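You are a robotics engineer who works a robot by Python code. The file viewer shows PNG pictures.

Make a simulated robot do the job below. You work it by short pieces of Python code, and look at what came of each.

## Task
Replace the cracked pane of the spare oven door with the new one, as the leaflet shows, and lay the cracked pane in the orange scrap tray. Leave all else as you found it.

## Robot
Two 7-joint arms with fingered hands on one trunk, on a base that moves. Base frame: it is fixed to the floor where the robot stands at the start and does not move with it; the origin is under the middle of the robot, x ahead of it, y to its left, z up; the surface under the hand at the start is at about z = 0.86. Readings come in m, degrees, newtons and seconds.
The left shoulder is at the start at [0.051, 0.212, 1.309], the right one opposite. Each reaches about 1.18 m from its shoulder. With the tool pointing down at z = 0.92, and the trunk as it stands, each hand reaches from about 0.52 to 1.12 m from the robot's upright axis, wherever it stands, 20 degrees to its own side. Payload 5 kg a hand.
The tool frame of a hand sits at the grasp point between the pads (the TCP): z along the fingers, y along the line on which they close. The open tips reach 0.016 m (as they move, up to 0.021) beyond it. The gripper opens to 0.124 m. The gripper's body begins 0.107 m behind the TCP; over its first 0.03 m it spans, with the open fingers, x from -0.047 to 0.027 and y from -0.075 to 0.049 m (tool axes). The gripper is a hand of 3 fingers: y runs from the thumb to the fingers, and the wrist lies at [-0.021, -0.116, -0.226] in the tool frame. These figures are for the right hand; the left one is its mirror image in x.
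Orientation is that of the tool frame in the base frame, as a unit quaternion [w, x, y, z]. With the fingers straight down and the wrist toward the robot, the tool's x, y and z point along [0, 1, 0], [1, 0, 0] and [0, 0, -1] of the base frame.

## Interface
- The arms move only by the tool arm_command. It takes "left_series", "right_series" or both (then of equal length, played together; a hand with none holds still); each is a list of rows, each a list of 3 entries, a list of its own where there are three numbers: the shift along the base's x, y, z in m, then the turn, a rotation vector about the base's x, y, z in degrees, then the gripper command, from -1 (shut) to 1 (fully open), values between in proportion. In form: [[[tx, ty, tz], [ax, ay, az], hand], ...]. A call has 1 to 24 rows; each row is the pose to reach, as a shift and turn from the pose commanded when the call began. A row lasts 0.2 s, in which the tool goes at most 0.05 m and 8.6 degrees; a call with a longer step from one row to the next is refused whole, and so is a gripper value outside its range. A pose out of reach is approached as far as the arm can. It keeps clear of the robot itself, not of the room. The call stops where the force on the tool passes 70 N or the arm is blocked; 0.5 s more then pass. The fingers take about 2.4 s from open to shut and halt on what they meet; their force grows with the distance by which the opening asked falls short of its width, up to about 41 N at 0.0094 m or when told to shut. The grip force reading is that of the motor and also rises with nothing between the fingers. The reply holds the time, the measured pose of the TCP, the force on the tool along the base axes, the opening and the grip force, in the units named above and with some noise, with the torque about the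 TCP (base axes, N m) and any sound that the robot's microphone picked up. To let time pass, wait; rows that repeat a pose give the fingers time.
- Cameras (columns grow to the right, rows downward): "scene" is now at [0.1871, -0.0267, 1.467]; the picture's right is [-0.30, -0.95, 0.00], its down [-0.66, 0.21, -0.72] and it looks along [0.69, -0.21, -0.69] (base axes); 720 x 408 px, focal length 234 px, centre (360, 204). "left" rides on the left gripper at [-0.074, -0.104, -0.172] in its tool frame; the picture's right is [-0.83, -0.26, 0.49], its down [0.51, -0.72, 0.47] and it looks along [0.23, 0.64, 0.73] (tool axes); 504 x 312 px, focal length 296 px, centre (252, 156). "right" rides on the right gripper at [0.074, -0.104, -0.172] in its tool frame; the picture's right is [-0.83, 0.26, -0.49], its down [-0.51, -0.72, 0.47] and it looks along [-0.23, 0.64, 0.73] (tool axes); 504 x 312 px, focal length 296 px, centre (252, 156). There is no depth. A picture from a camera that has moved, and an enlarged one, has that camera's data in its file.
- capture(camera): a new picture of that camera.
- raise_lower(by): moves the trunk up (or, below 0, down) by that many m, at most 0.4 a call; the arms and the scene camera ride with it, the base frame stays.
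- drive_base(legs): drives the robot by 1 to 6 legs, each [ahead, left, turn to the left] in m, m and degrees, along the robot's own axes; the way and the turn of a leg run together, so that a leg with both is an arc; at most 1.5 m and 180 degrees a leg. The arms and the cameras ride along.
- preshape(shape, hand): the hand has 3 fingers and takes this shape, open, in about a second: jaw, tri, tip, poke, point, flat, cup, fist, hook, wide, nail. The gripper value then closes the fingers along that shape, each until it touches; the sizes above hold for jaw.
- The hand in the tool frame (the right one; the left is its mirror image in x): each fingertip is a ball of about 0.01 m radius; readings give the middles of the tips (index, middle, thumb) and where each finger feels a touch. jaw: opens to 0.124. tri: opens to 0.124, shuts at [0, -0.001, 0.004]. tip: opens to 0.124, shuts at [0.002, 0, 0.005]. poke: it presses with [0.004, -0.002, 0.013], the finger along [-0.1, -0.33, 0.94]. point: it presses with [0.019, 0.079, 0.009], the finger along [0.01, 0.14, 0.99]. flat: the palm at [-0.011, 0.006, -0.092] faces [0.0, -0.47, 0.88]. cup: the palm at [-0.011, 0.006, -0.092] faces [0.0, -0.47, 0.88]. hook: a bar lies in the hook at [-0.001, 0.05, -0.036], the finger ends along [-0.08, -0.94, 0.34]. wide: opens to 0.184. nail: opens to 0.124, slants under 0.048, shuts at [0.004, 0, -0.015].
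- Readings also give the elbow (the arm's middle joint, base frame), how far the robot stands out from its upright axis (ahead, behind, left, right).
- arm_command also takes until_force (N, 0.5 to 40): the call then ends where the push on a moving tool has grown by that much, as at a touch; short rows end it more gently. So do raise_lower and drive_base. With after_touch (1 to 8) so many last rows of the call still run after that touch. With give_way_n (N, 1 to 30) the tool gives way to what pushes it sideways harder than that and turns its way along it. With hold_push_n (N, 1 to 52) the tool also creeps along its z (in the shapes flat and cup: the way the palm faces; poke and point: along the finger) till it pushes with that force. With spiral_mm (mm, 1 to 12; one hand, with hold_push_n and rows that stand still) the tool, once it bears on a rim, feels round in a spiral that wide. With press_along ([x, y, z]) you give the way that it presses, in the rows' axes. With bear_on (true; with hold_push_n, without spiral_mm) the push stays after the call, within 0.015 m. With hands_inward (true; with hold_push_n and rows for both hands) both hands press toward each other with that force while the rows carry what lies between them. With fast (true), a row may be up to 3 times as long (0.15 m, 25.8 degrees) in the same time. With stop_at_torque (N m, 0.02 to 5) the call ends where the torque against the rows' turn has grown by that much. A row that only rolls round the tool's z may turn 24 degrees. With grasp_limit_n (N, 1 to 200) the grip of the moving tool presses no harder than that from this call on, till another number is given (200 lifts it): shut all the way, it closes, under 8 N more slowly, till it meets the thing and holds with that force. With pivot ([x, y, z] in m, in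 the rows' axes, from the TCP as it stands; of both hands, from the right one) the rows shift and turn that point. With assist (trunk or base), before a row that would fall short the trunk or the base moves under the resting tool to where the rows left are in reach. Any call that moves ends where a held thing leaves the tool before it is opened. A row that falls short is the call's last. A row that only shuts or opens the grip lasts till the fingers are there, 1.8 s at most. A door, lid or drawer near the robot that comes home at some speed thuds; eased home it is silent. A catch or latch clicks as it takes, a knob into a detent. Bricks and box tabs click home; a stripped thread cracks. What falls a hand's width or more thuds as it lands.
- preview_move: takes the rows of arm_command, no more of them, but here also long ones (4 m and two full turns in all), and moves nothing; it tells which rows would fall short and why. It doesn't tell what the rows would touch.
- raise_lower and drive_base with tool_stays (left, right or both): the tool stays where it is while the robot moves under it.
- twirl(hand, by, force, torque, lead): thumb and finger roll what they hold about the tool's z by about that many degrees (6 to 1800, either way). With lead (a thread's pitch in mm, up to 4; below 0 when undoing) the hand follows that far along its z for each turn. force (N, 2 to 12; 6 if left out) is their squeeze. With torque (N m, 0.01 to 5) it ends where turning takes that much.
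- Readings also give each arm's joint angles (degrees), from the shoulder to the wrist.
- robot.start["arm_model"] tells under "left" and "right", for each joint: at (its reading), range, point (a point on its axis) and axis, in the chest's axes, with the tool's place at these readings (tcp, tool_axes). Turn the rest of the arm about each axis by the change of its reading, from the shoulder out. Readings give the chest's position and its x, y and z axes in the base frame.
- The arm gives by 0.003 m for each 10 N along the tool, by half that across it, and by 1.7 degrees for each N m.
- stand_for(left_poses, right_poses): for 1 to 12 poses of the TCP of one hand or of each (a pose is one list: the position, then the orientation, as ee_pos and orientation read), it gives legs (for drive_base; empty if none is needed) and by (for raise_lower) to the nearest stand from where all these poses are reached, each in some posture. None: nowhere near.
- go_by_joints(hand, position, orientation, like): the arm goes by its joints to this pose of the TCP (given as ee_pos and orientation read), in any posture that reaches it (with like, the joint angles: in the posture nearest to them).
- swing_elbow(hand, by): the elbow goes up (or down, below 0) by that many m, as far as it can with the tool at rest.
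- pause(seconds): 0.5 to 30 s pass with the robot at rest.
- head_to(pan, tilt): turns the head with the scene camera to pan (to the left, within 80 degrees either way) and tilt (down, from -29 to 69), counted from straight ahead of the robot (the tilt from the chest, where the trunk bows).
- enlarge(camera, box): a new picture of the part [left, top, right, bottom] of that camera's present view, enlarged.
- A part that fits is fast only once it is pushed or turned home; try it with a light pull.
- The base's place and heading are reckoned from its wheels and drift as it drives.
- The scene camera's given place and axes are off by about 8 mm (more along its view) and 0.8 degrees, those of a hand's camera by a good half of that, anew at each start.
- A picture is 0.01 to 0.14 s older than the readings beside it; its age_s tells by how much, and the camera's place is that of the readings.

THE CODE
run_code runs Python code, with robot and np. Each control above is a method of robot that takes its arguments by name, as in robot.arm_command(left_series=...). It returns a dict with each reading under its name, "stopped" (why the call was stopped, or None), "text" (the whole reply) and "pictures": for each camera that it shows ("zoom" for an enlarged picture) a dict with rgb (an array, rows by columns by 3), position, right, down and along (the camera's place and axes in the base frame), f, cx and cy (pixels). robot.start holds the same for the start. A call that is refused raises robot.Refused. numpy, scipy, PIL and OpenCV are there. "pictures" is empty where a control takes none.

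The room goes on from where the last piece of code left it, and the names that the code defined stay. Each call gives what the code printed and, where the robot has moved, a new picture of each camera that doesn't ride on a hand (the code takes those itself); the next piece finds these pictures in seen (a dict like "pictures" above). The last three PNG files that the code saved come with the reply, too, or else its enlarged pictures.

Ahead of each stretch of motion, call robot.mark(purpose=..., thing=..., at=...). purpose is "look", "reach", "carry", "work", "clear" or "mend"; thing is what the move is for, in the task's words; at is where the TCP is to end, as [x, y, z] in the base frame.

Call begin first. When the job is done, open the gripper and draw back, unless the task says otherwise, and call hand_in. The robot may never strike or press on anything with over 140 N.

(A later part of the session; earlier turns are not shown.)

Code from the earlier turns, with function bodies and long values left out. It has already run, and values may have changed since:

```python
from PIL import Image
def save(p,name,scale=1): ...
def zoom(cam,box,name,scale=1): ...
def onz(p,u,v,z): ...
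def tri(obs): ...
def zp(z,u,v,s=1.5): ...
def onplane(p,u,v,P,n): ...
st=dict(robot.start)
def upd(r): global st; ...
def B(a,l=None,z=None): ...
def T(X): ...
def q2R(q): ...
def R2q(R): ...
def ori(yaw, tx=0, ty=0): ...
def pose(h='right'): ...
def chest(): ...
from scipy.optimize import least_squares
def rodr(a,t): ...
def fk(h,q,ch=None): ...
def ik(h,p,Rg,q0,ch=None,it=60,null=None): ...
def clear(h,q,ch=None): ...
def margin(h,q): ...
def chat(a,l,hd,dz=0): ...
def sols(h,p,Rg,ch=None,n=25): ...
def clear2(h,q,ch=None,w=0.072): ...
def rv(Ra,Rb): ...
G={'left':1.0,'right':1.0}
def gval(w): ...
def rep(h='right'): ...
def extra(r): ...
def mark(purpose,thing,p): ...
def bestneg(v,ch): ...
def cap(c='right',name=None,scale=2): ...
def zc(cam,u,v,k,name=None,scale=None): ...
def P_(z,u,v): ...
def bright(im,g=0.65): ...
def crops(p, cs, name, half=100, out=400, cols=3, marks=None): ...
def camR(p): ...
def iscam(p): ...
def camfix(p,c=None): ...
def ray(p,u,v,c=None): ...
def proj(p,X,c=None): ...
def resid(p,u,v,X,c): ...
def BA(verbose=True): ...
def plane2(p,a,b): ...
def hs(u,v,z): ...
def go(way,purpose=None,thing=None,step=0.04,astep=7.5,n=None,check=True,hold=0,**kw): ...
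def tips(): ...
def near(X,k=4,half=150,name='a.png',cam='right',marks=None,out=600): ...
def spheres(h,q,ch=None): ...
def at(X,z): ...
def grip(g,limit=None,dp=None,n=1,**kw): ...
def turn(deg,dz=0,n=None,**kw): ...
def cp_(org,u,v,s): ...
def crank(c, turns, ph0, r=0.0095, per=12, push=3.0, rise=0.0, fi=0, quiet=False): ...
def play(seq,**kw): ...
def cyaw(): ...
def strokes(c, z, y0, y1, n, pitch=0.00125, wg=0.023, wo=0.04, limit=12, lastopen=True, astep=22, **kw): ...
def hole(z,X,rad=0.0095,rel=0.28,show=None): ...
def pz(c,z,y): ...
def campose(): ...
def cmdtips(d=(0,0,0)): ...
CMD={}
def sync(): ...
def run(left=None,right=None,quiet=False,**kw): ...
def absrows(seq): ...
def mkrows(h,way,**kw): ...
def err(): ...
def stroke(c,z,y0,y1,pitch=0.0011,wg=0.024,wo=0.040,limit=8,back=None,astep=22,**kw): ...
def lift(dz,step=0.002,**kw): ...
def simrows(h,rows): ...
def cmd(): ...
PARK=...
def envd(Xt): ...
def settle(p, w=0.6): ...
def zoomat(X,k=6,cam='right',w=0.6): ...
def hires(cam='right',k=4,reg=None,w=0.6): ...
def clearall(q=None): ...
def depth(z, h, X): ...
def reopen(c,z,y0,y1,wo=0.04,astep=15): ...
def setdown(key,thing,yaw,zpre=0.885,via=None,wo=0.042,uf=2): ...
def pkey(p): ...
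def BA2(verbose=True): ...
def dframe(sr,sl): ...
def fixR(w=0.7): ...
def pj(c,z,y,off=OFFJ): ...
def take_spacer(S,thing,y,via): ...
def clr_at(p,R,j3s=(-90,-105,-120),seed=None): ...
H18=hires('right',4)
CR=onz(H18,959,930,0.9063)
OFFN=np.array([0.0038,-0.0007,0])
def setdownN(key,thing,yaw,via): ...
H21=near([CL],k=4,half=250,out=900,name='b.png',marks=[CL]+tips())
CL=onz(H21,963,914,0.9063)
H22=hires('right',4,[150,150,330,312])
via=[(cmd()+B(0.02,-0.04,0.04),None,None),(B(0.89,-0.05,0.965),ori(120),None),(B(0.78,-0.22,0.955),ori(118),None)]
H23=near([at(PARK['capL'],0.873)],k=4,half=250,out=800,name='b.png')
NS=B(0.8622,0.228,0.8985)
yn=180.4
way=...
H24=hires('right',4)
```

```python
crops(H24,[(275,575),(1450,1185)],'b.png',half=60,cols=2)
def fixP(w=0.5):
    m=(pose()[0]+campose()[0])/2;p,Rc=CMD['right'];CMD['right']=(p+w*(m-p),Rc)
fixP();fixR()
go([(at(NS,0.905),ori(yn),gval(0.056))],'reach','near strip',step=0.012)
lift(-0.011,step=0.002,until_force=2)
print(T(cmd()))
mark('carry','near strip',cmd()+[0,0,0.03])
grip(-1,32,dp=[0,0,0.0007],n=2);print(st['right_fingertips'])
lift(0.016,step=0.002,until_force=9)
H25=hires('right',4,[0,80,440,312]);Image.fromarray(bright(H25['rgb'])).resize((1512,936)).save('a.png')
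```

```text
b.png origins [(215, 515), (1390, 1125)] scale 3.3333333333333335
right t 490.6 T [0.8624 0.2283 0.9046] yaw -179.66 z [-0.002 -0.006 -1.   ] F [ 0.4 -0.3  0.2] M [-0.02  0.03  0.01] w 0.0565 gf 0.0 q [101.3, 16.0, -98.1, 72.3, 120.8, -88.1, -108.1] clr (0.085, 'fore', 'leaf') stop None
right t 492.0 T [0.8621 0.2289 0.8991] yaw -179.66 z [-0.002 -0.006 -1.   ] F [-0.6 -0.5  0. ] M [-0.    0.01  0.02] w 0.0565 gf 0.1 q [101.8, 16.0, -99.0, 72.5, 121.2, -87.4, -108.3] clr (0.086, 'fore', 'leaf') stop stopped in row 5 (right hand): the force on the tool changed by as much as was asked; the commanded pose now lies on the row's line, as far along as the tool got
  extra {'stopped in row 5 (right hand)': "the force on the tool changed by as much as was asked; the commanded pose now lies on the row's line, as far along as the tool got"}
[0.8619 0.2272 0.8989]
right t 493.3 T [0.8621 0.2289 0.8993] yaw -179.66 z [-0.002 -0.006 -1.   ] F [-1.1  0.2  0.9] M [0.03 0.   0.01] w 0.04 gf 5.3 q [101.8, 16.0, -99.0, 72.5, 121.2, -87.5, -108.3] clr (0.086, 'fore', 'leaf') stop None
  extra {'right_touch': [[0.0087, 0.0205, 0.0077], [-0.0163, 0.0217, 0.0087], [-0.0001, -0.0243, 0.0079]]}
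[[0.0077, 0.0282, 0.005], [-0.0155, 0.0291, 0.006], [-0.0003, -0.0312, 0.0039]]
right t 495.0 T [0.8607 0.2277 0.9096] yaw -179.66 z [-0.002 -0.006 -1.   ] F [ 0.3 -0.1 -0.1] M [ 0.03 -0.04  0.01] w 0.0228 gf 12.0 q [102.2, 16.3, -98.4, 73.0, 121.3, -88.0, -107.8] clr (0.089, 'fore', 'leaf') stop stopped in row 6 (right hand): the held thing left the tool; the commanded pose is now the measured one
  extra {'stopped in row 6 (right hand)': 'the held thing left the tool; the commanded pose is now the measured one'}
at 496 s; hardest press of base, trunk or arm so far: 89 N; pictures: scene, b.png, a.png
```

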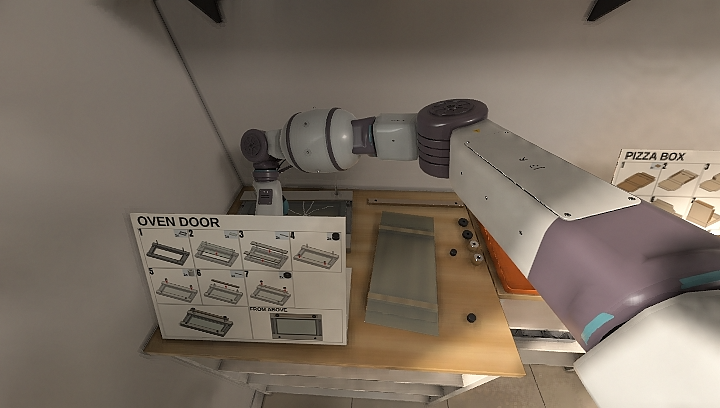

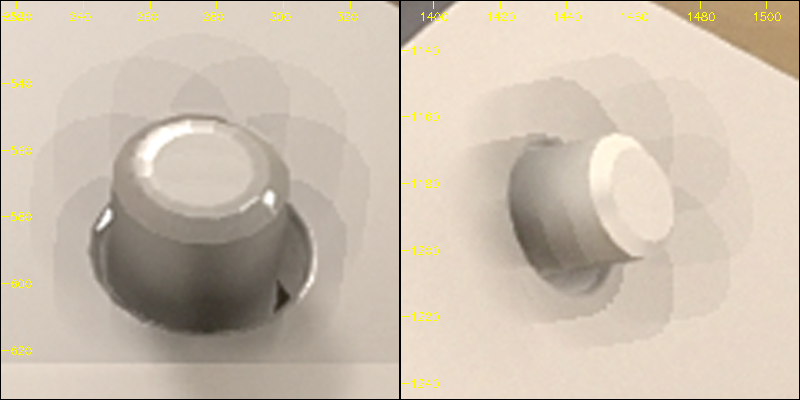

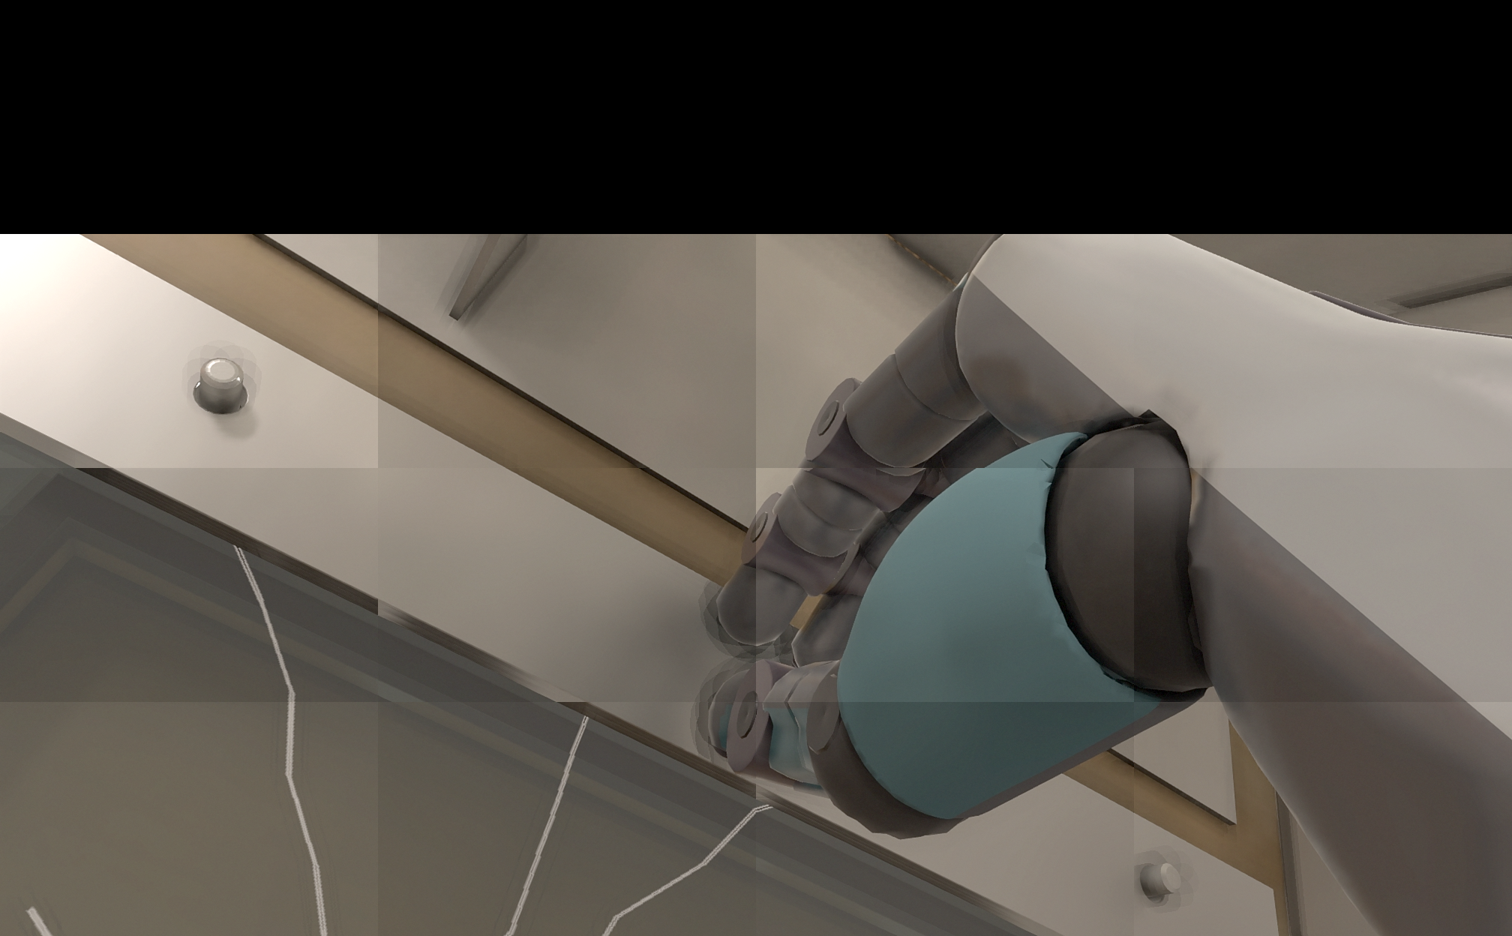

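```python
Rn=ori(yn,3)
mark('mend','near strip',NS)
G['right']=gval(0.023)
play([(at(NS,0.911),Rn,gval(0.056))]*2+[(at(NS,0.905),Rn,gval(0.056)),(at(NS,0.8985),Rn,gval(0.054))],quiet=True)
run(right=[[[0.,0.,0.],[0.,0.,0.],gval(0.052)]]*2,hold_push_n=3)
run(right=[[[0.,0.,0.],[0.,0.,0.],-1.0]]*6,hold_push_n=3,grasp_limit_n=32);print(st['right_fingertips'])
```

```text
right t 497.7 T [0.8632 0.2284 0.8982] yaw -179.66 z [ 0.052  0.    -0.999] F [-0.3 -0.2  2.4] M [-0.05 -0.13 -0.04] w 0.0532 gf 0.0 q [101.9, 16.6, -98.8, 74.8, 118.1, -85.6, -106.8] clr (0.083, 'fore', 'leaf') stop None
  extra {'right_mean force': [-0.1, -0.09, 0.86], 'right_touch': [None, None, [0.0058, -0.0425, 0.0162]]}
right t 500.1 T [0.8618 0.2279 0.9037] yaw -179.91 z [ 0.057  0.002 -0.998] F [-4.8  0.8  4. ] M [-0.08 -0.15 -0.15] w 0.0308 gf 31.6 q [102.2, 16.8, -98.7, 75.4, 118.1, -85.5, -106.0] clr (0.081, 'fore', 'leaf') stop None
  extra {'right_mean force': [-1.44, 0.09, 6.23], 'right_touch': [[0.0096, 0.0206, 0.006], [-0.0146, 0.0204, 0.0051], [-0.0048, -0.0218, 0.0127]]}
[[0.0091, 0.0276, 0.0051], [-0.0151, 0.0286, 0.0038], [0.0002, -0.0215, 0.003]]
at 500 s; hardest press of base, trunk or arm so far: 89 N; pictures: scene
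```

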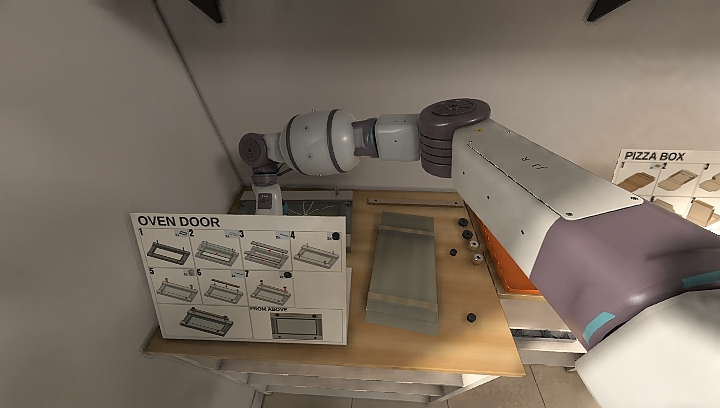

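```python
mark('mend','near strip',at(NS,0.89))
grip(gval(0.056),quiet=True)
go([(at(NS,0.918),ori(yn),None)],step=0.01)
upd(robot.preshape(shape='nail',hand='right'));G['right']=1.0
pn=pj(NS,0.905,yn,OFFN)
play([(at(pn,0.916),ori(yn),gval(0.048))]*2+[(at(pn,0.916),ori(yn),gval(0.048))]*2,quiet=True)
go([(at(pn,0.897),ori(yn),gval(0.048))],step=0.01);print(st['right_fingertips'],err())
H26=hires('right',4,[0,80,440,312]);crops(H26,[proj(H26,pose()[0])],'a.png',half=300,out=900,cols=1,marks=[proj(H26,x) for x in tips()+[at(NS,0.8928)+ori(yn)@[0.004,s,0] for s in(-0.0225,0,0.0225)]])
crops(H26,[proj(H26,at(CR,0.9)),proj(H26,at(CL,0.9))],'b.png',half=80,cols=2,marks=[proj(H26,at(CR,0.9)),proj(H26,at(CL,0.9))])
```

```text
right t 503.1 T [0.8627 0.2277 0.9184] yaw -179.18 z [-0.003 -0.    -1.   ] F [0.2 0.2 0.5] M [-0.02 -0.01 -0.01] w 0.0569 gf 0.1 q [101.9, 16.5, -97.0, 73.2, 120.8, -89.2, -107.7] clr (0.091, 'fore', 'leaf') stop None
right t 506.2 T [0.8615 0.2321 0.8983] yaw -179.18 z [-0.003 -0.    -1.   ] F [0.5 0.4 0.2] M [-0.    0.01 -0.01] w 0.0482 gf 0.0 q [100.9, 15.5, -98.0, 71.6, 120.3, -88.2, -108.9] clr (0.084, 'fore', 'leaf') stop None
[[0.0031, 0.0339, -0.0146], [-0.0134, -0.0042, -0.0558], [0.0032, -0.035, -0.0173]] ('read', array([0.1, 0.3, 1.3]), array([-0.01,  0.16,  0.42]), 'cam', array([ 1. ,  0.5, -0.9]), array([0.15, 0.12, 0.6 ]))
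a.png origins [(743, 575)] scale 1.5
b.png origins [(196, 342), (1512, 1079)] scale 2.5
at 506 s; hardest press of base, trunk or arm so far: 89 N; pictures: scene, a.png, b.png
```

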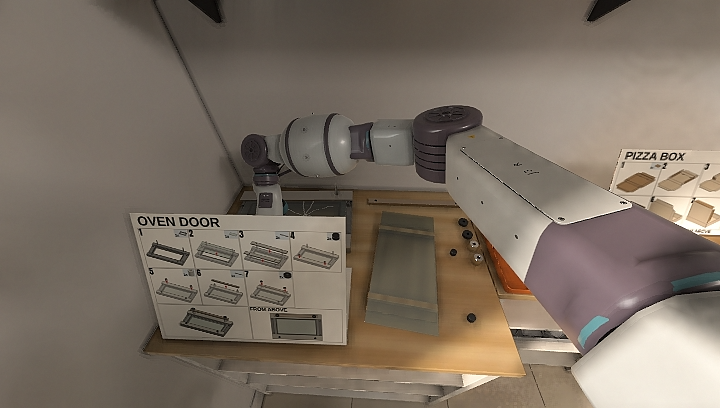

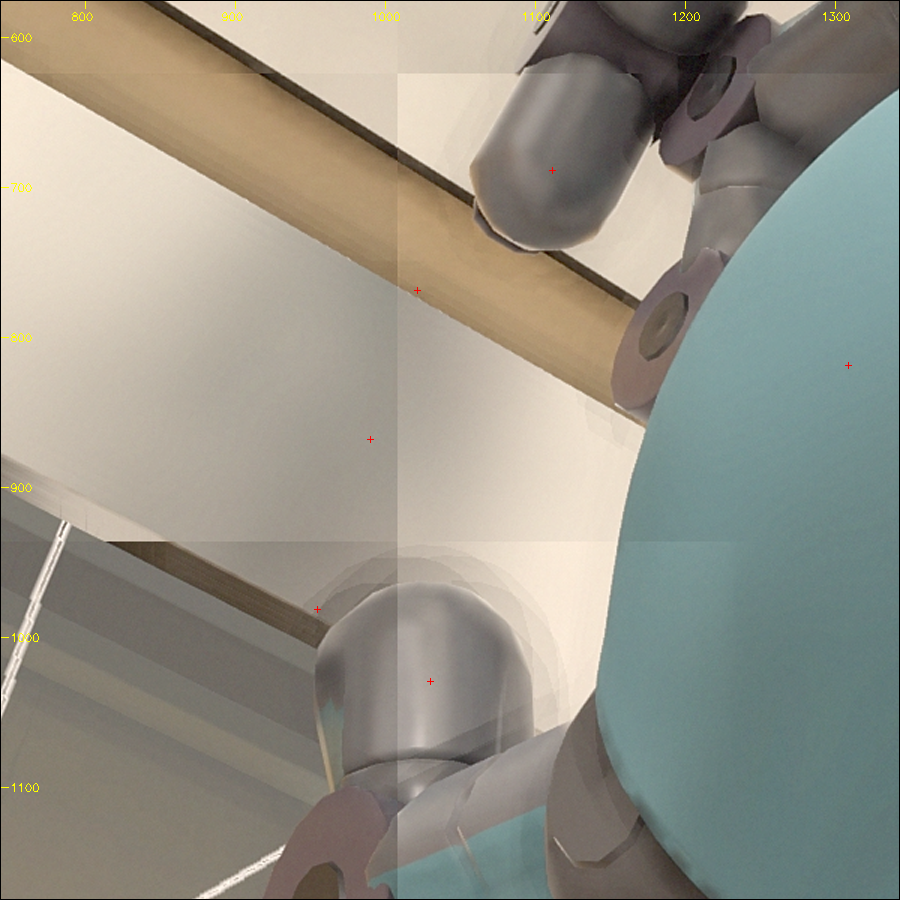

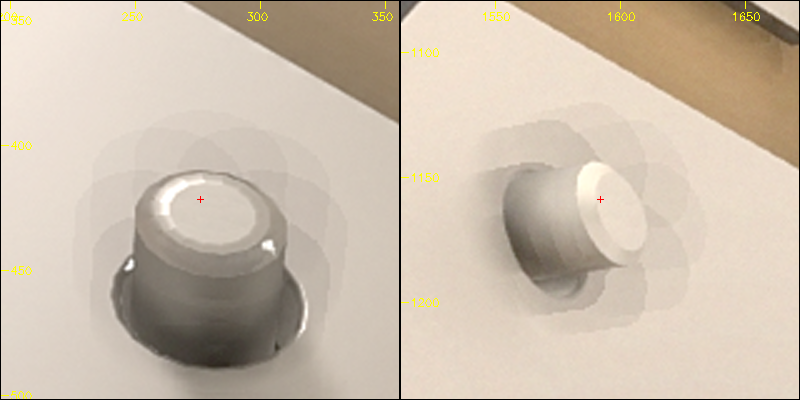

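```python
fixR()
pn=pn+B(0.0004,0,0)
go([(at(pn,0.885),ori(yn),gval(0.048))],step=0.006,until_force=2.5)
if not st['stopped']: lift(-0.011,step=0.002,until_force=2.5)
print(T(cmd()))
mark('carry','near strip',cmd()+[0,0,0.03])
run(right=[[[0.,0.,-0.0004],[0.,0.,0.],-1.0]]*6,grasp_limit_n=18);print(st['right_fingertips'])
lift(0.005,step=0.001,until_force=9);print(st['right_fingertips'])
H27=hires('right',4,[0,80,440,312]);Image.fromarray(bright(H27['rgb'])).resize((1512,936)).save('a.png')
```

```text
right t 507.5 T [0.8617 0.2319 0.8849] yaw -179.57 z [-0.003 -0.    -1.   ] F [0.9 0.5 0.9] M [ 0.01  0.   -0.02] w 0.0478 gf 0.0 q [99.9, 15.3, -97.9, 70.9, 119.7, -87.6, -109.1] clr (0.081, 'fore', 'leaf') stop None
right t 509.2 T [0.8634 0.232  0.879 ] yaw -179.57 z [ 0.  0. -1.] F [ 0.5 -1.3  1.6] M [ 0.01 -0.04  0.01] w 0.0483 gf 0.1 q [99.4, 15.2, -97.9, 70.6, 119.2, -87.5, -109.3] clr (0.079, 'fore', 'leaf') stop stopped in row 6 (right hand): the force on the tool changed by as much as was asked; the commanded pose now lies on the row's line, as far along as the tool got
  extra {'right_touch': [None, None, [-0.0002, -0.0289, -0.0056]], 'stopped in row 6 (right hand)': "the force on the tool changed by as much as was asked; the commanded pose now lies on the row's line, as far along as the tool got"}
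[0.8618 0.2317 0.8778]
right t 511.2 T [0.8632 0.232  0.8792] yaw -179.66 z [-0.002  0.001 -1.   ] F [-0.3 -0.1  2.5] M [-0.05 -0.04 -0.03] w 0.0384 gf 17.9 q [99.4, 15.2, -97.9, 70.7, 119.2, -87.4, -109.3] clr (0.078, 'fore', 'leaf') stop None
  extra {'right_mean force': [0.22, 0.38, 2.31], 'right_touch': [[0.0033, 0.0219, -0.0131], None, [0.0009, -0.0226, -0.0112]]}
[[0.0038, 0.0297, -0.0149], [-0.0128, -0.0039, -0.0717], [0.0027, -0.0299, -0.0158]]
right t 512.6 T [0.8616 0.2316 0.8816] yaw -179.66 z [-0.004  0.001 -1.   ] F [ 0.5  0.3 -0.5] M [ 0.04 -0.01 -0.07] w 0.038 gf 18.2 q [99.6, 15.3, -97.6, 70.8, 119.3, -87.7, -109.1] clr (0.08, 'fore', 'leaf') stop None
  extra {'right_touch': [[0.0031, 0.0218, -0.0134], None, [0.0013, -0.0237, -0.0098]]}
[[0.0038, 0.0297, -0.0149], [-0.0131, -0.0028, -0.0713], [0.004, -0.0309, -0.0157]]
at 513 s; hardest press of base, trunk or arm so far: 89 N; pictures: scene, a.png
```

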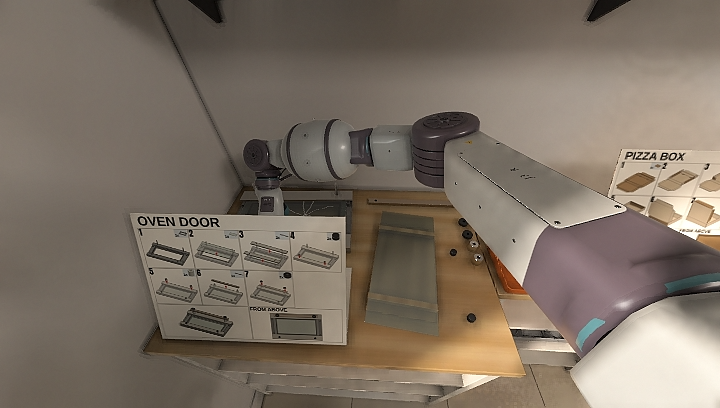

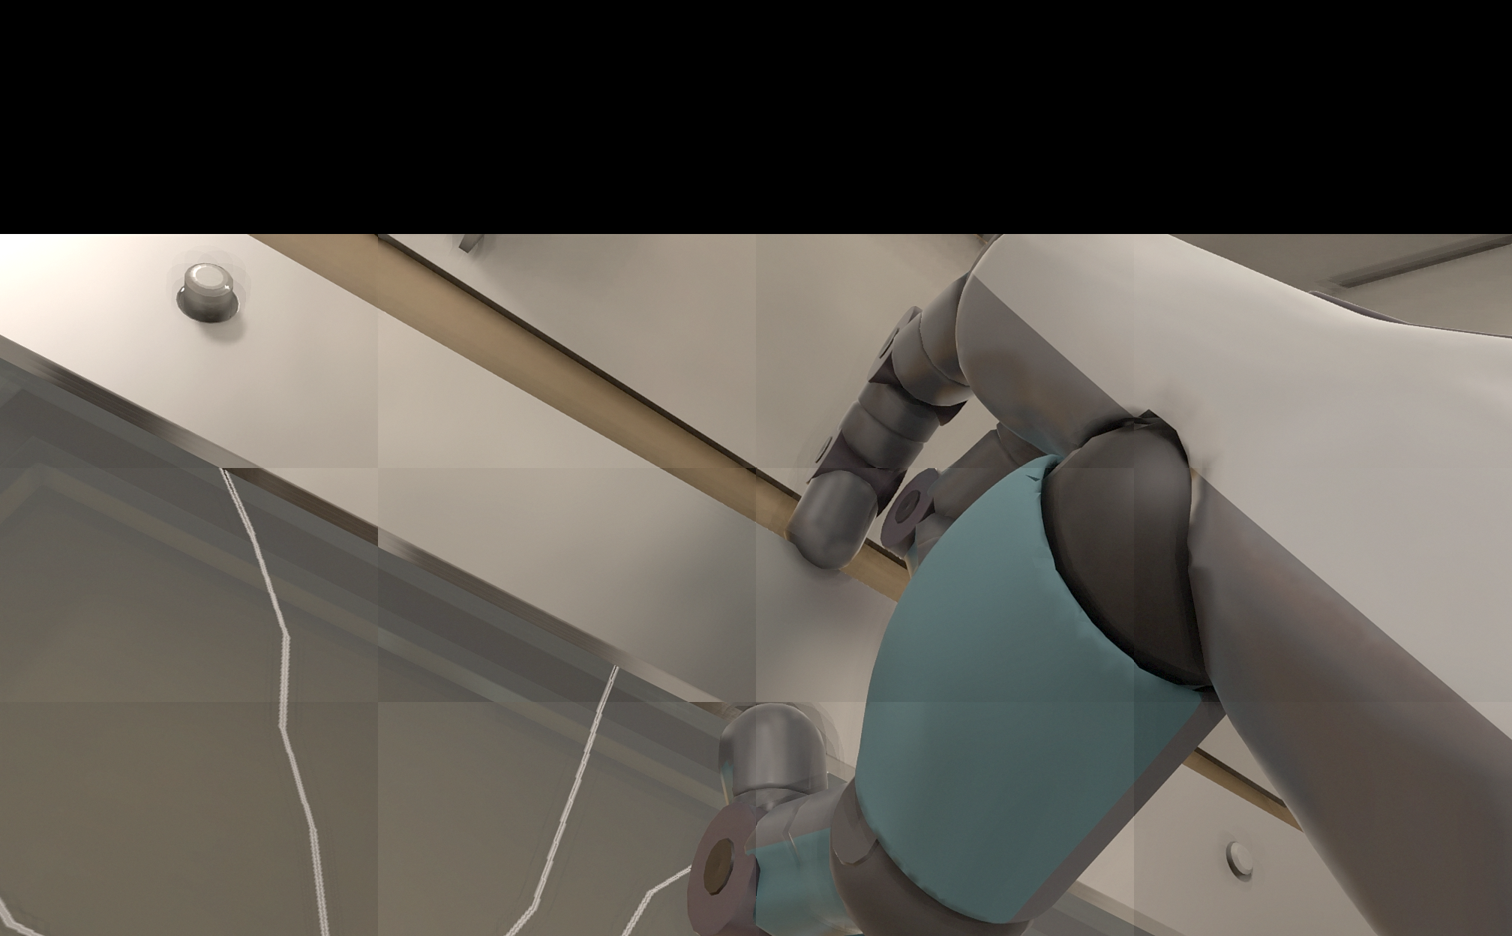

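```python
lift(0.008,step=0.001,until_force=6);print(st['right_fingertips'])
H27=hires('right',4,[0,0,440,312]);Image.fromarray(bright(H27['rgb'])).resize((1512,936)).save('a.png')
```

```text
right t 514.4 T [0.8625 0.2326 0.8889] yaw -179.66 z [-0.004  0.001 -1.   ] F [-1.  -0.9 -1.3] M [ 0.02  0.01 -0.04] w 0.038 gf 18.2 q [99.9, 15.5, -97.3, 71.2, 119.4, -88.1, -108.7] clr (0.081, 'fore', 'leaf') stop None
  extra {'right_touch': [[0.0026, 0.0223, -0.0109], None, [0.001, -0.0229, -0.0102]]}
[[0.0038, 0.0297, -0.0149], [-0.0131, -0.0028, -0.0713], [0.004, -0.0309, -0.0157]]
at 514 s; hardest press of base, trunk or arm so far: 89 N; pictures: scene, a.png
```

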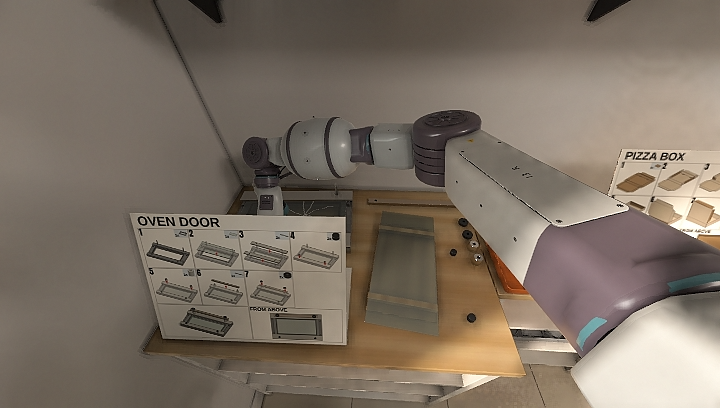

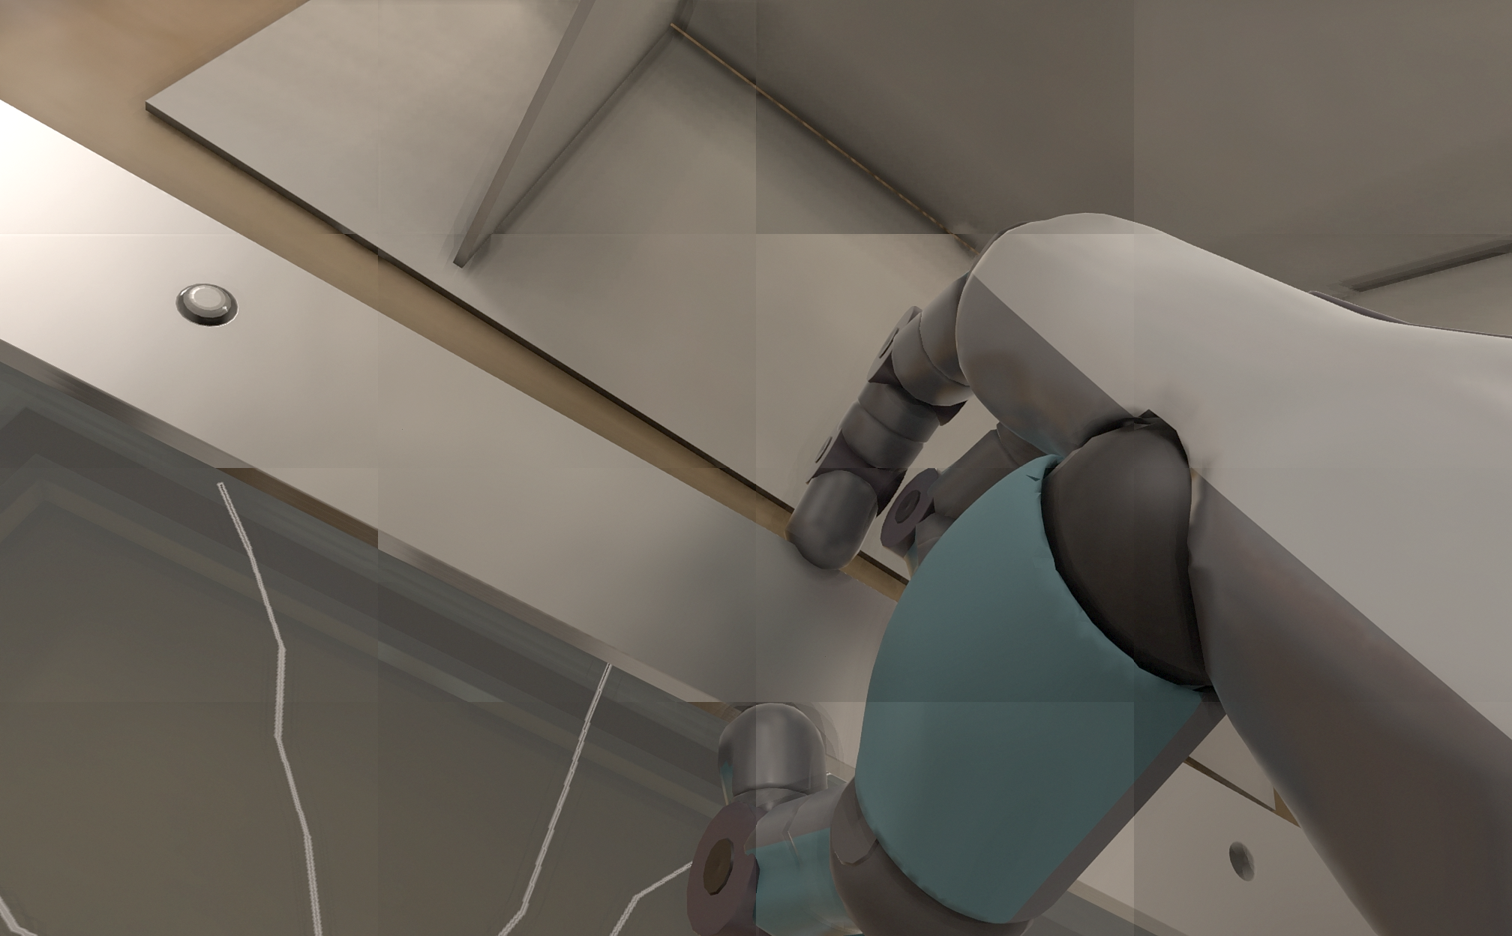

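```python
lift(0.014,step=0.003,until_force=4)
H28=hires('right',4,[0,0,440,312]);Image.fromarray(bright(H28['rgb'])).resize((1008,624)).save('a.png')
PARK['near']=B(0.757,-0.2638,0);yp=88.6
P=pj(PARK['near'],0,yp,OFFN)
if not st['stopped'] and st['right_grip_width']>0.036:
    way=[(at(cmd(),0.925)+B(0.004,-0.015,0),None,None),(B(0.87,-0.16,0.93),ori(176),None),(B(0.80,-0.25,0.93),ori(120),None),(at(P,0.92),ori(yp),None),(at(P,0.882),ori(yp),None)]
    print(simrows('right',mkrows('right',way,step=0.03,astep=6)))
    r=go(way,'carry','near strip',step=0.03,astep=6,check=0.02)
    H29=hires('right',4);Image.fromarray(bright(H29['rgb'])).resize((1512,936)).save('b.png')
    HS3=hires('scene',4,[360,180,540,408]);Image.fromarray(bright(HS3['rgb'][750:1550,1400:2200])).save('c.png')
```

```text
right t 515.9 T [0.8627 0.2304 0.9042] yaw -179.66 z [-0.004  0.001 -1.   ] F [ 0.4  0.4 -1.1] M [-0.01  0.01  0.04] w 0.038 gf 18.1 q [100.6, 15.9, -96.5, 72.2, 119.6, -88.9, -107.7] clr (0.085, 'fore', 'leaf') stop None
  extra {'right_touch': [[0.0024, 0.0218, -0.0126], None, [0.0012, -0.0227, -0.0099]]}
(((0.081, 'wrist', 'wall'), 23, np.float64(0.0)), 15, np.float64(0.0), array([  95.,   96., -105.,  127.,  106.,  -39.,  -56.]))
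right t 523.1 T [ 0.7605 -0.264   0.8815] yaw 88.43 z [-0.002 -0.002 -1.   ] F [ 0.2  0.4 -0.4] M [ 0.01 -0.03  0.  ] w 0.0374 gf 17.8 q [91.8, 96.3, -101.5, 127.0, 106.0, -38.3, -56.3] clr (0.094, 'hand', 'table') stop None
  extra {'right_touch': [[0.0035, 0.023, -0.0119], None, [0.0005, -0.0224, -0.0086]]}
at 523 s; hardest press of base, trunk or arm so far: 89 N; pictures: scene, a.png, b.png, c.png
```

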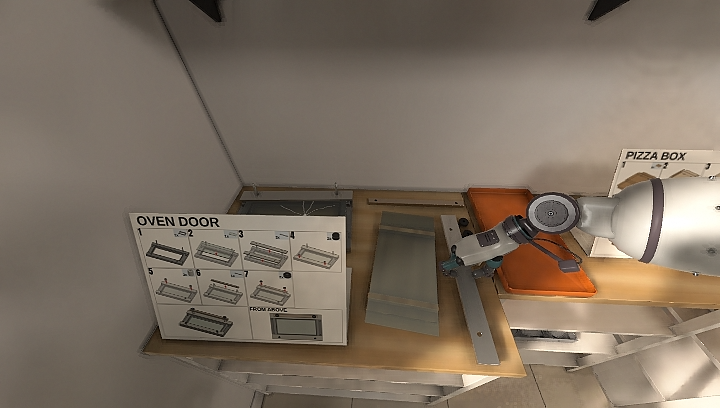

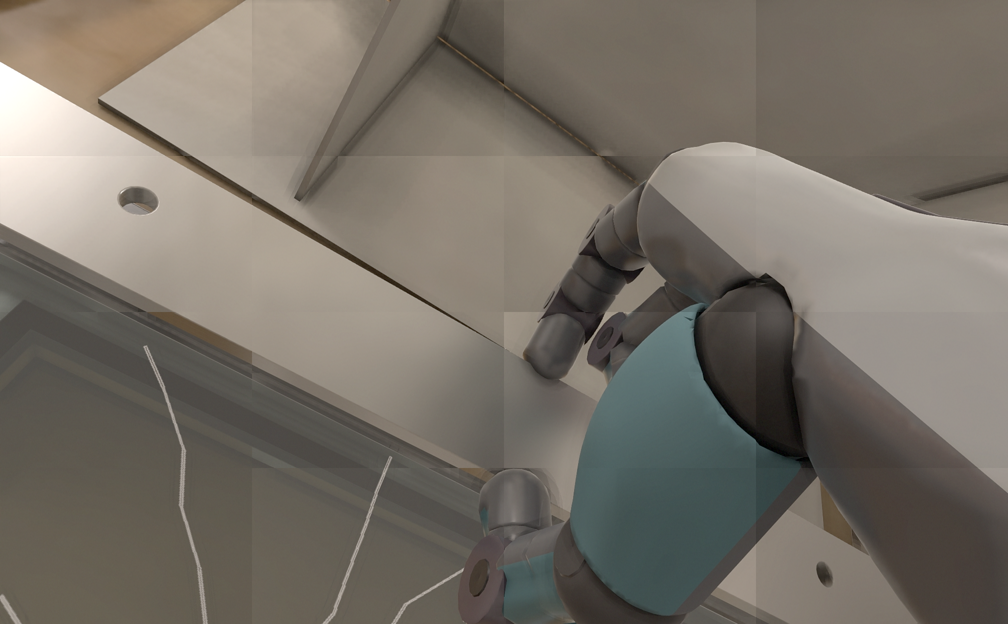

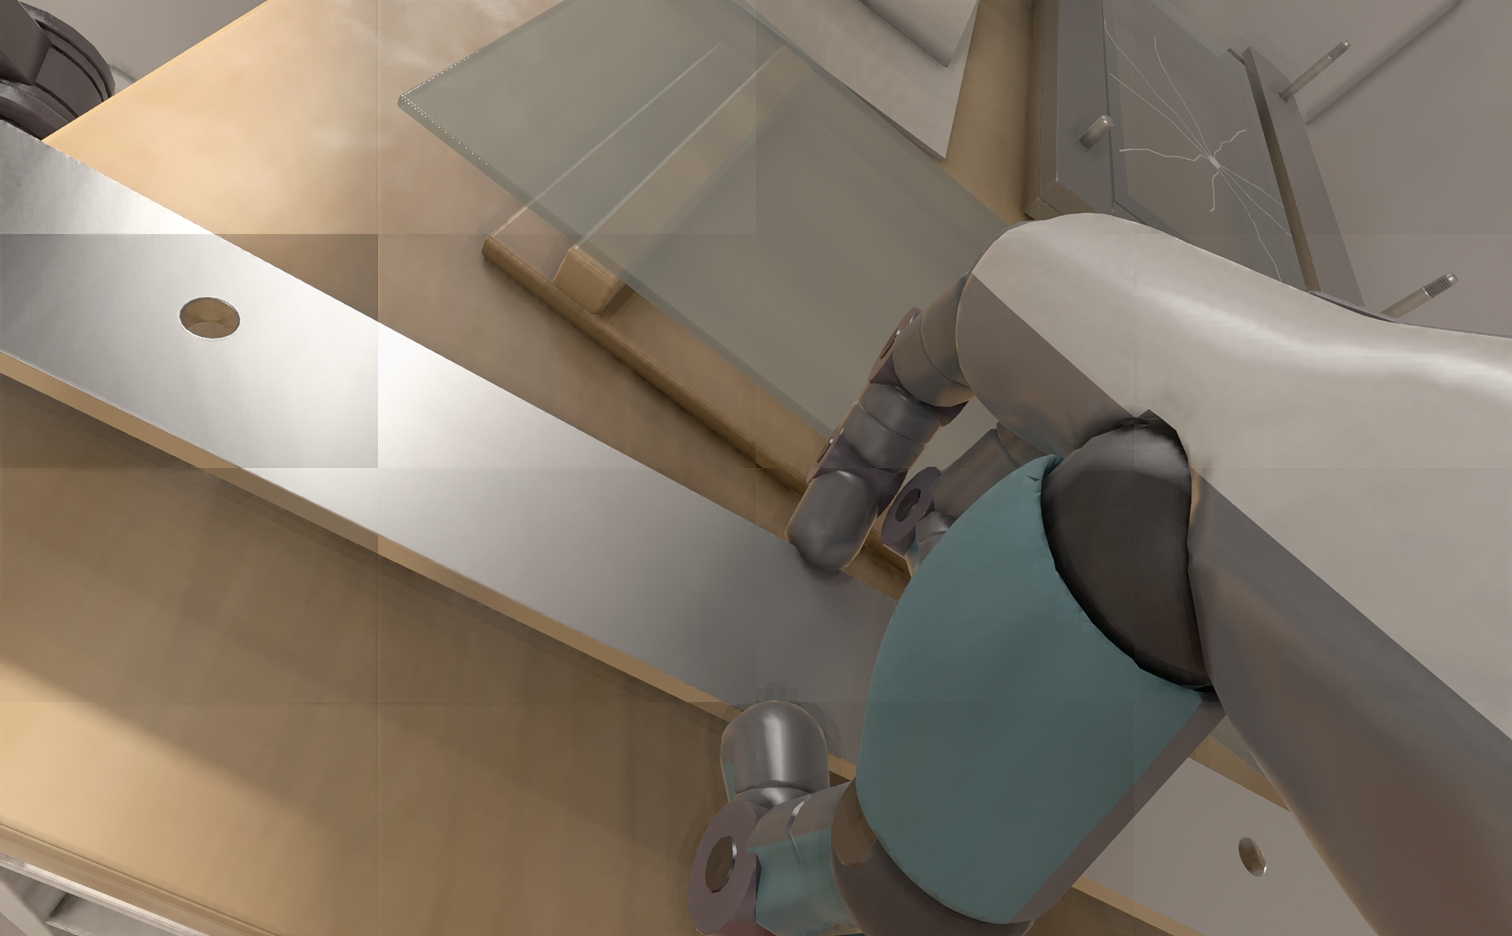

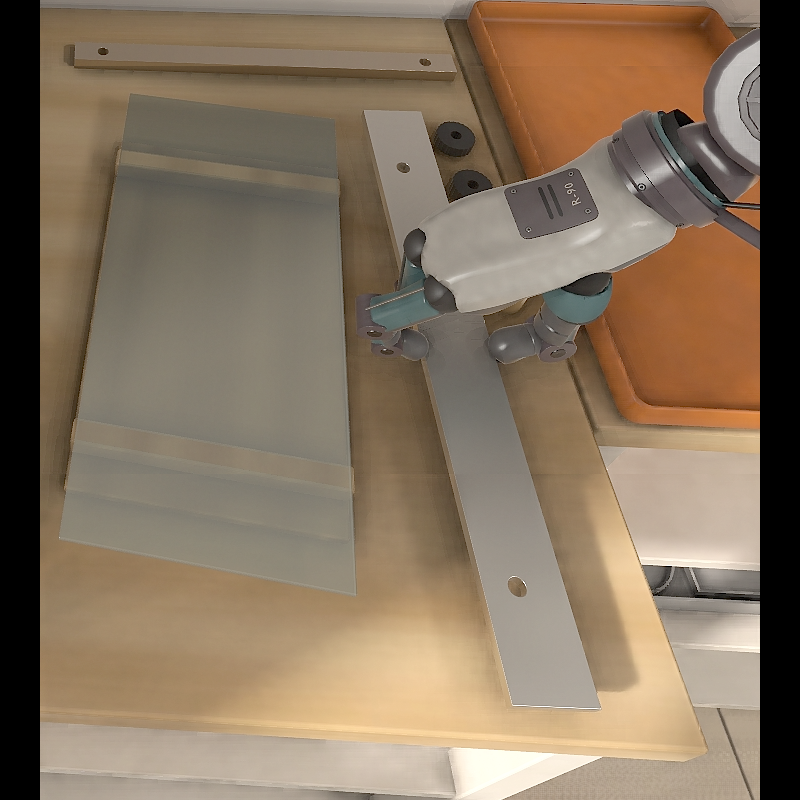

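```python
def holes_in_tool(H,uvL,uvR,zmid=-0.011,sep=0.28):
    # both holes in the tool frame: known spacing, height of the middle known
    t,R=H['tool'];o1,d1=ray(H,*uvL);o2,d2=ray(H,*uvR);o=R.T@(o1-t);d1=R.T@d1;d2=R.T@d2
    f=lambda s:[np.linalg.norm(d1*s[0]-d2*s[1])-sep,(2*o[2]+d1[2]*s[0]+d2[2]*s[1])/2-zmid]
    s=least_squares(f,[0.2,0.3]).x;return o+d1*s[0],o+d2*s[1]
def holes2(H,uvL,uvR,xmid=0.0038,sep=0.28):
    t,R=H['tool'];o1,d1=ray(H,*uvL);o2,d2=ray(H,*uvR);o=R.T@(o1-t);d1=R.T@d1;d2=R.T@d2
    f=lambda s:[np.linalg.norm(d1*s[0]-d2*s[1])-sep,(2*o[0]+d1[0]*s[0]+d2[0]*s[1])/2-xmid]
    s=least_squares(f,[0.2,0.3]).x;return o+d1*s[0],o+d2*s[1]
print(holes_in_tool(H29,(209.5/0.75,317.5/0.75),(1252.5/0.75,857/0.75),-0.0115),holes2(H29,(209.5/0.75,317.5/0.75),(1252.5/0.75,857/0.75)))
for a,b in(((209.5/0.75,317.5/0.75),(1400+517,750+587)),((1252.5/0.75,857/0.75),(1400+403,750+167))):
    X,e=tri([(H29,*a),(HS3,*b)]);print(T(X),e,H29['tool'][1].T@(X-H29['tool'][0]))
X,e=tri([(H29,401/0.75,98/0.75),(HS3,1400+355,750+593)]);print('new pane FR',T(X),e)
```

```text
(array([ 0.1437,  0.0055, -0.0021]), array([-0.1356,  0.0026, -0.0209])) (array([ 0.1435,  0.0052, -0.0026]), array([-0.1359,  0.0027, -0.0208]))
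[ 0.6169 -0.2558  0.8856] [0.0013473866898189228, 0.0013473866898191184] [ 0.1442  0.0038 -0.0036]
[ 0.8973 -0.2641  0.9014] [0.0006502748524402211, 0.0006502748524403263] [-0.1363  0.0033 -0.0197]
new pane FR [ 0.613  -0.167   0.8856] [0.0010567643548862686, 0.0010567643548863254]
at 523 s; hardest press of base, trunk or arm so far: 89 N; pictures: none, as the robot has not moved
```

```python
lift(-0.018,step=0.002,until_force=2.5)
mark('clear','near strip',cmd()+[0,0,0.05])
grip(gval(0.048),n=2)
go([(cmd()+[0,0,0.04],None,None)],step=0.012)
H30=hires('right',4);Image.fromarray(bright(H30['rgb'])).resize((1512,936)).save('b.png')
```

```text
right t 525.4 T [ 0.7617 -0.2631  0.8691] yaw 88.32 z [-0.002 -0.002 -1.   ] F [-0.1  0.3  1.1] M [-0.02  0.03  0.  ] w 0.0378 gf 18.4 q [90.7, 95.4, -102.0, 126.2, 105.7, -36.9, -56.8] clr (0.081, 'hand', 'table') stop stopped in row 9 (right hand): the force on the tool changed by as much as was asked; the commanded pose now lies on the row's line, as far along as the tool got
  extra {'right_touch': [[0.0031, 0.0231, -0.0121], None, [-0.001, -0.0211, -0.0091]], 'stopped in row 9 (right hand)': "the force on the tool changed by as much as was asked; the commanded pose now lies on the row's line, as far along as the tool got"}
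right t 526.9 T [ 0.7618 -0.2631  0.869 ] yaw 88.43 z [-0.002 -0.002 -1.   ] F [ 0.8 -0.1 -0.9] M [ 0.02  0.03 -0.03] w 0.0482 gf 0.0 q [90.7, 95.4, -102.0, 126.2, 105.7, -36.8, -56.9] clr (0.081, 'hand', 'table') stop None
  extra {'right_mean force': [0.1, 0.25, 0.49]}
right t 528.4 T [ 0.7604 -0.2627  0.9084] yaw 88.43 z [-0.002 -0.002 -1.   ] F [-0.2 -0.1 -0.3] M [ 0.02 -0.03 -0.01] w 0.0482 gf 0.0 q [92.1, 97.8, -98.2, 128.5, 106.8, -41.1, -55.0] clr (0.121, 'hand', 'table') stop None
at 528 s; hardest press of base, trunk or arm so far: 89 N; pictures: scene, b.png
```

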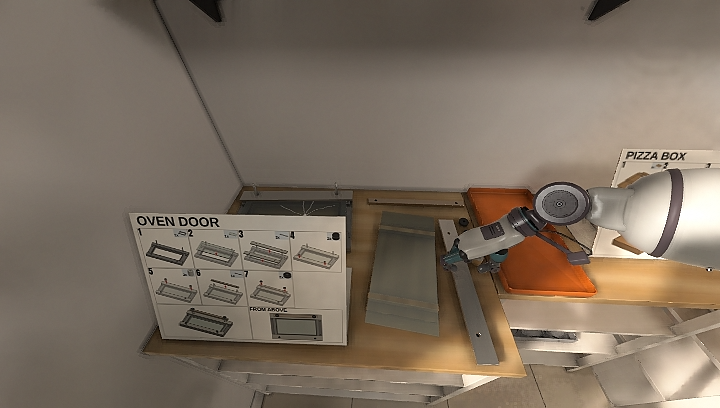

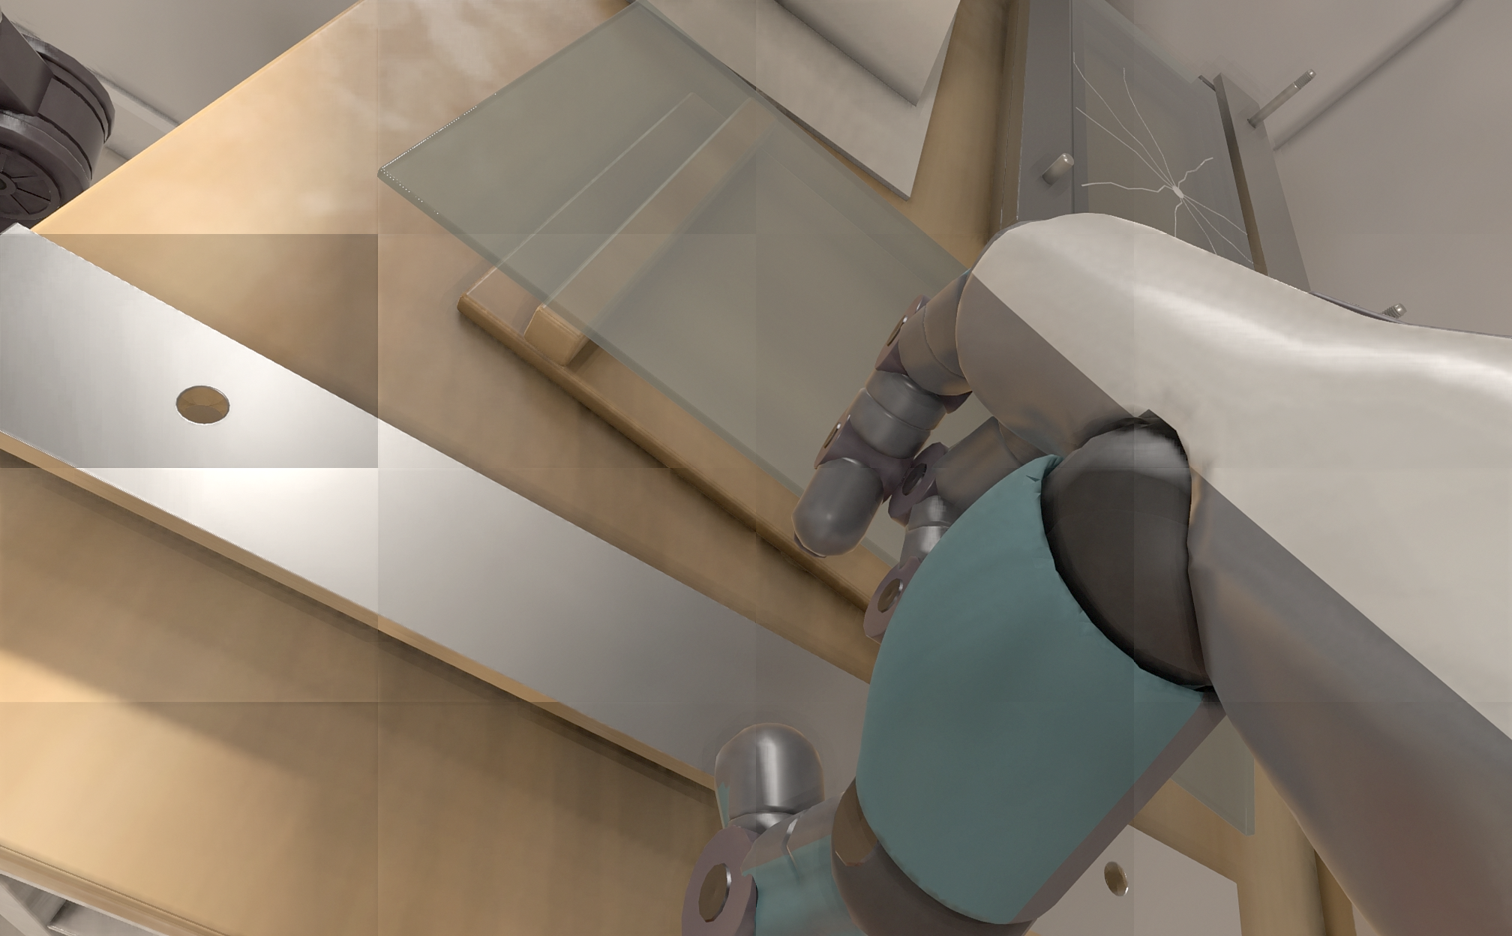

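```python
for n,a,b in(('pip',(888,343),(374,333)),('dip',(826,447),(387,352)),('thumb ip',(720,863),(558,352))):
    X,e=tri([(H29,a[0]/0.75,a[1]/0.75),(HS3,1400+b[0],750+b[1])]);print(n,H29['tool'][1].T@(X-H29['tool'][0]),e)
mark('reach','far strip',B(1.0552,0.228,0.88))
way=[(cmd()+B(0.02,0.01,0.04),None,None),(B(0.93,-0.1,0.975),ori(70),None),(B(0.985,0.03,0.975),ori(55),None)]
r=go(way,step=0.04,check=0.02)
H31=hires('right',4,[0,0,380,312]);Image.fromarray(bright(H31['rgb'][:,:1400])).save('a.png')
```

```text
pip [ 0.0164  0.0637 -0.0466] [0.0014935180094962615, 0.0014935180094963656]
dip [ 0.0137  0.0487 -0.0197] [0.0019329397335653177, 0.0019329397335653919]
thumb ip [ 0.0127 -0.057  -0.0234] [0.0015199716155479396, 0.001519971615547709]
right t 531.3 T [0.9845 0.0294 0.9737] yaw 55.16 z [ 0.  0. -1.] F [-0.6  0.1  0.4] M [-0.02 -0.05  0.  ] w 0.0482 gf 0.1 q [101.0, 57.0, -91.0, 110.1, 67.8, -48.7, 23.8] clr (0.096, 'cam', 'leaf') stop None
at 531 s; hardest press of base, trunk or arm so far: 89 N; pictures: scene, a.png
```

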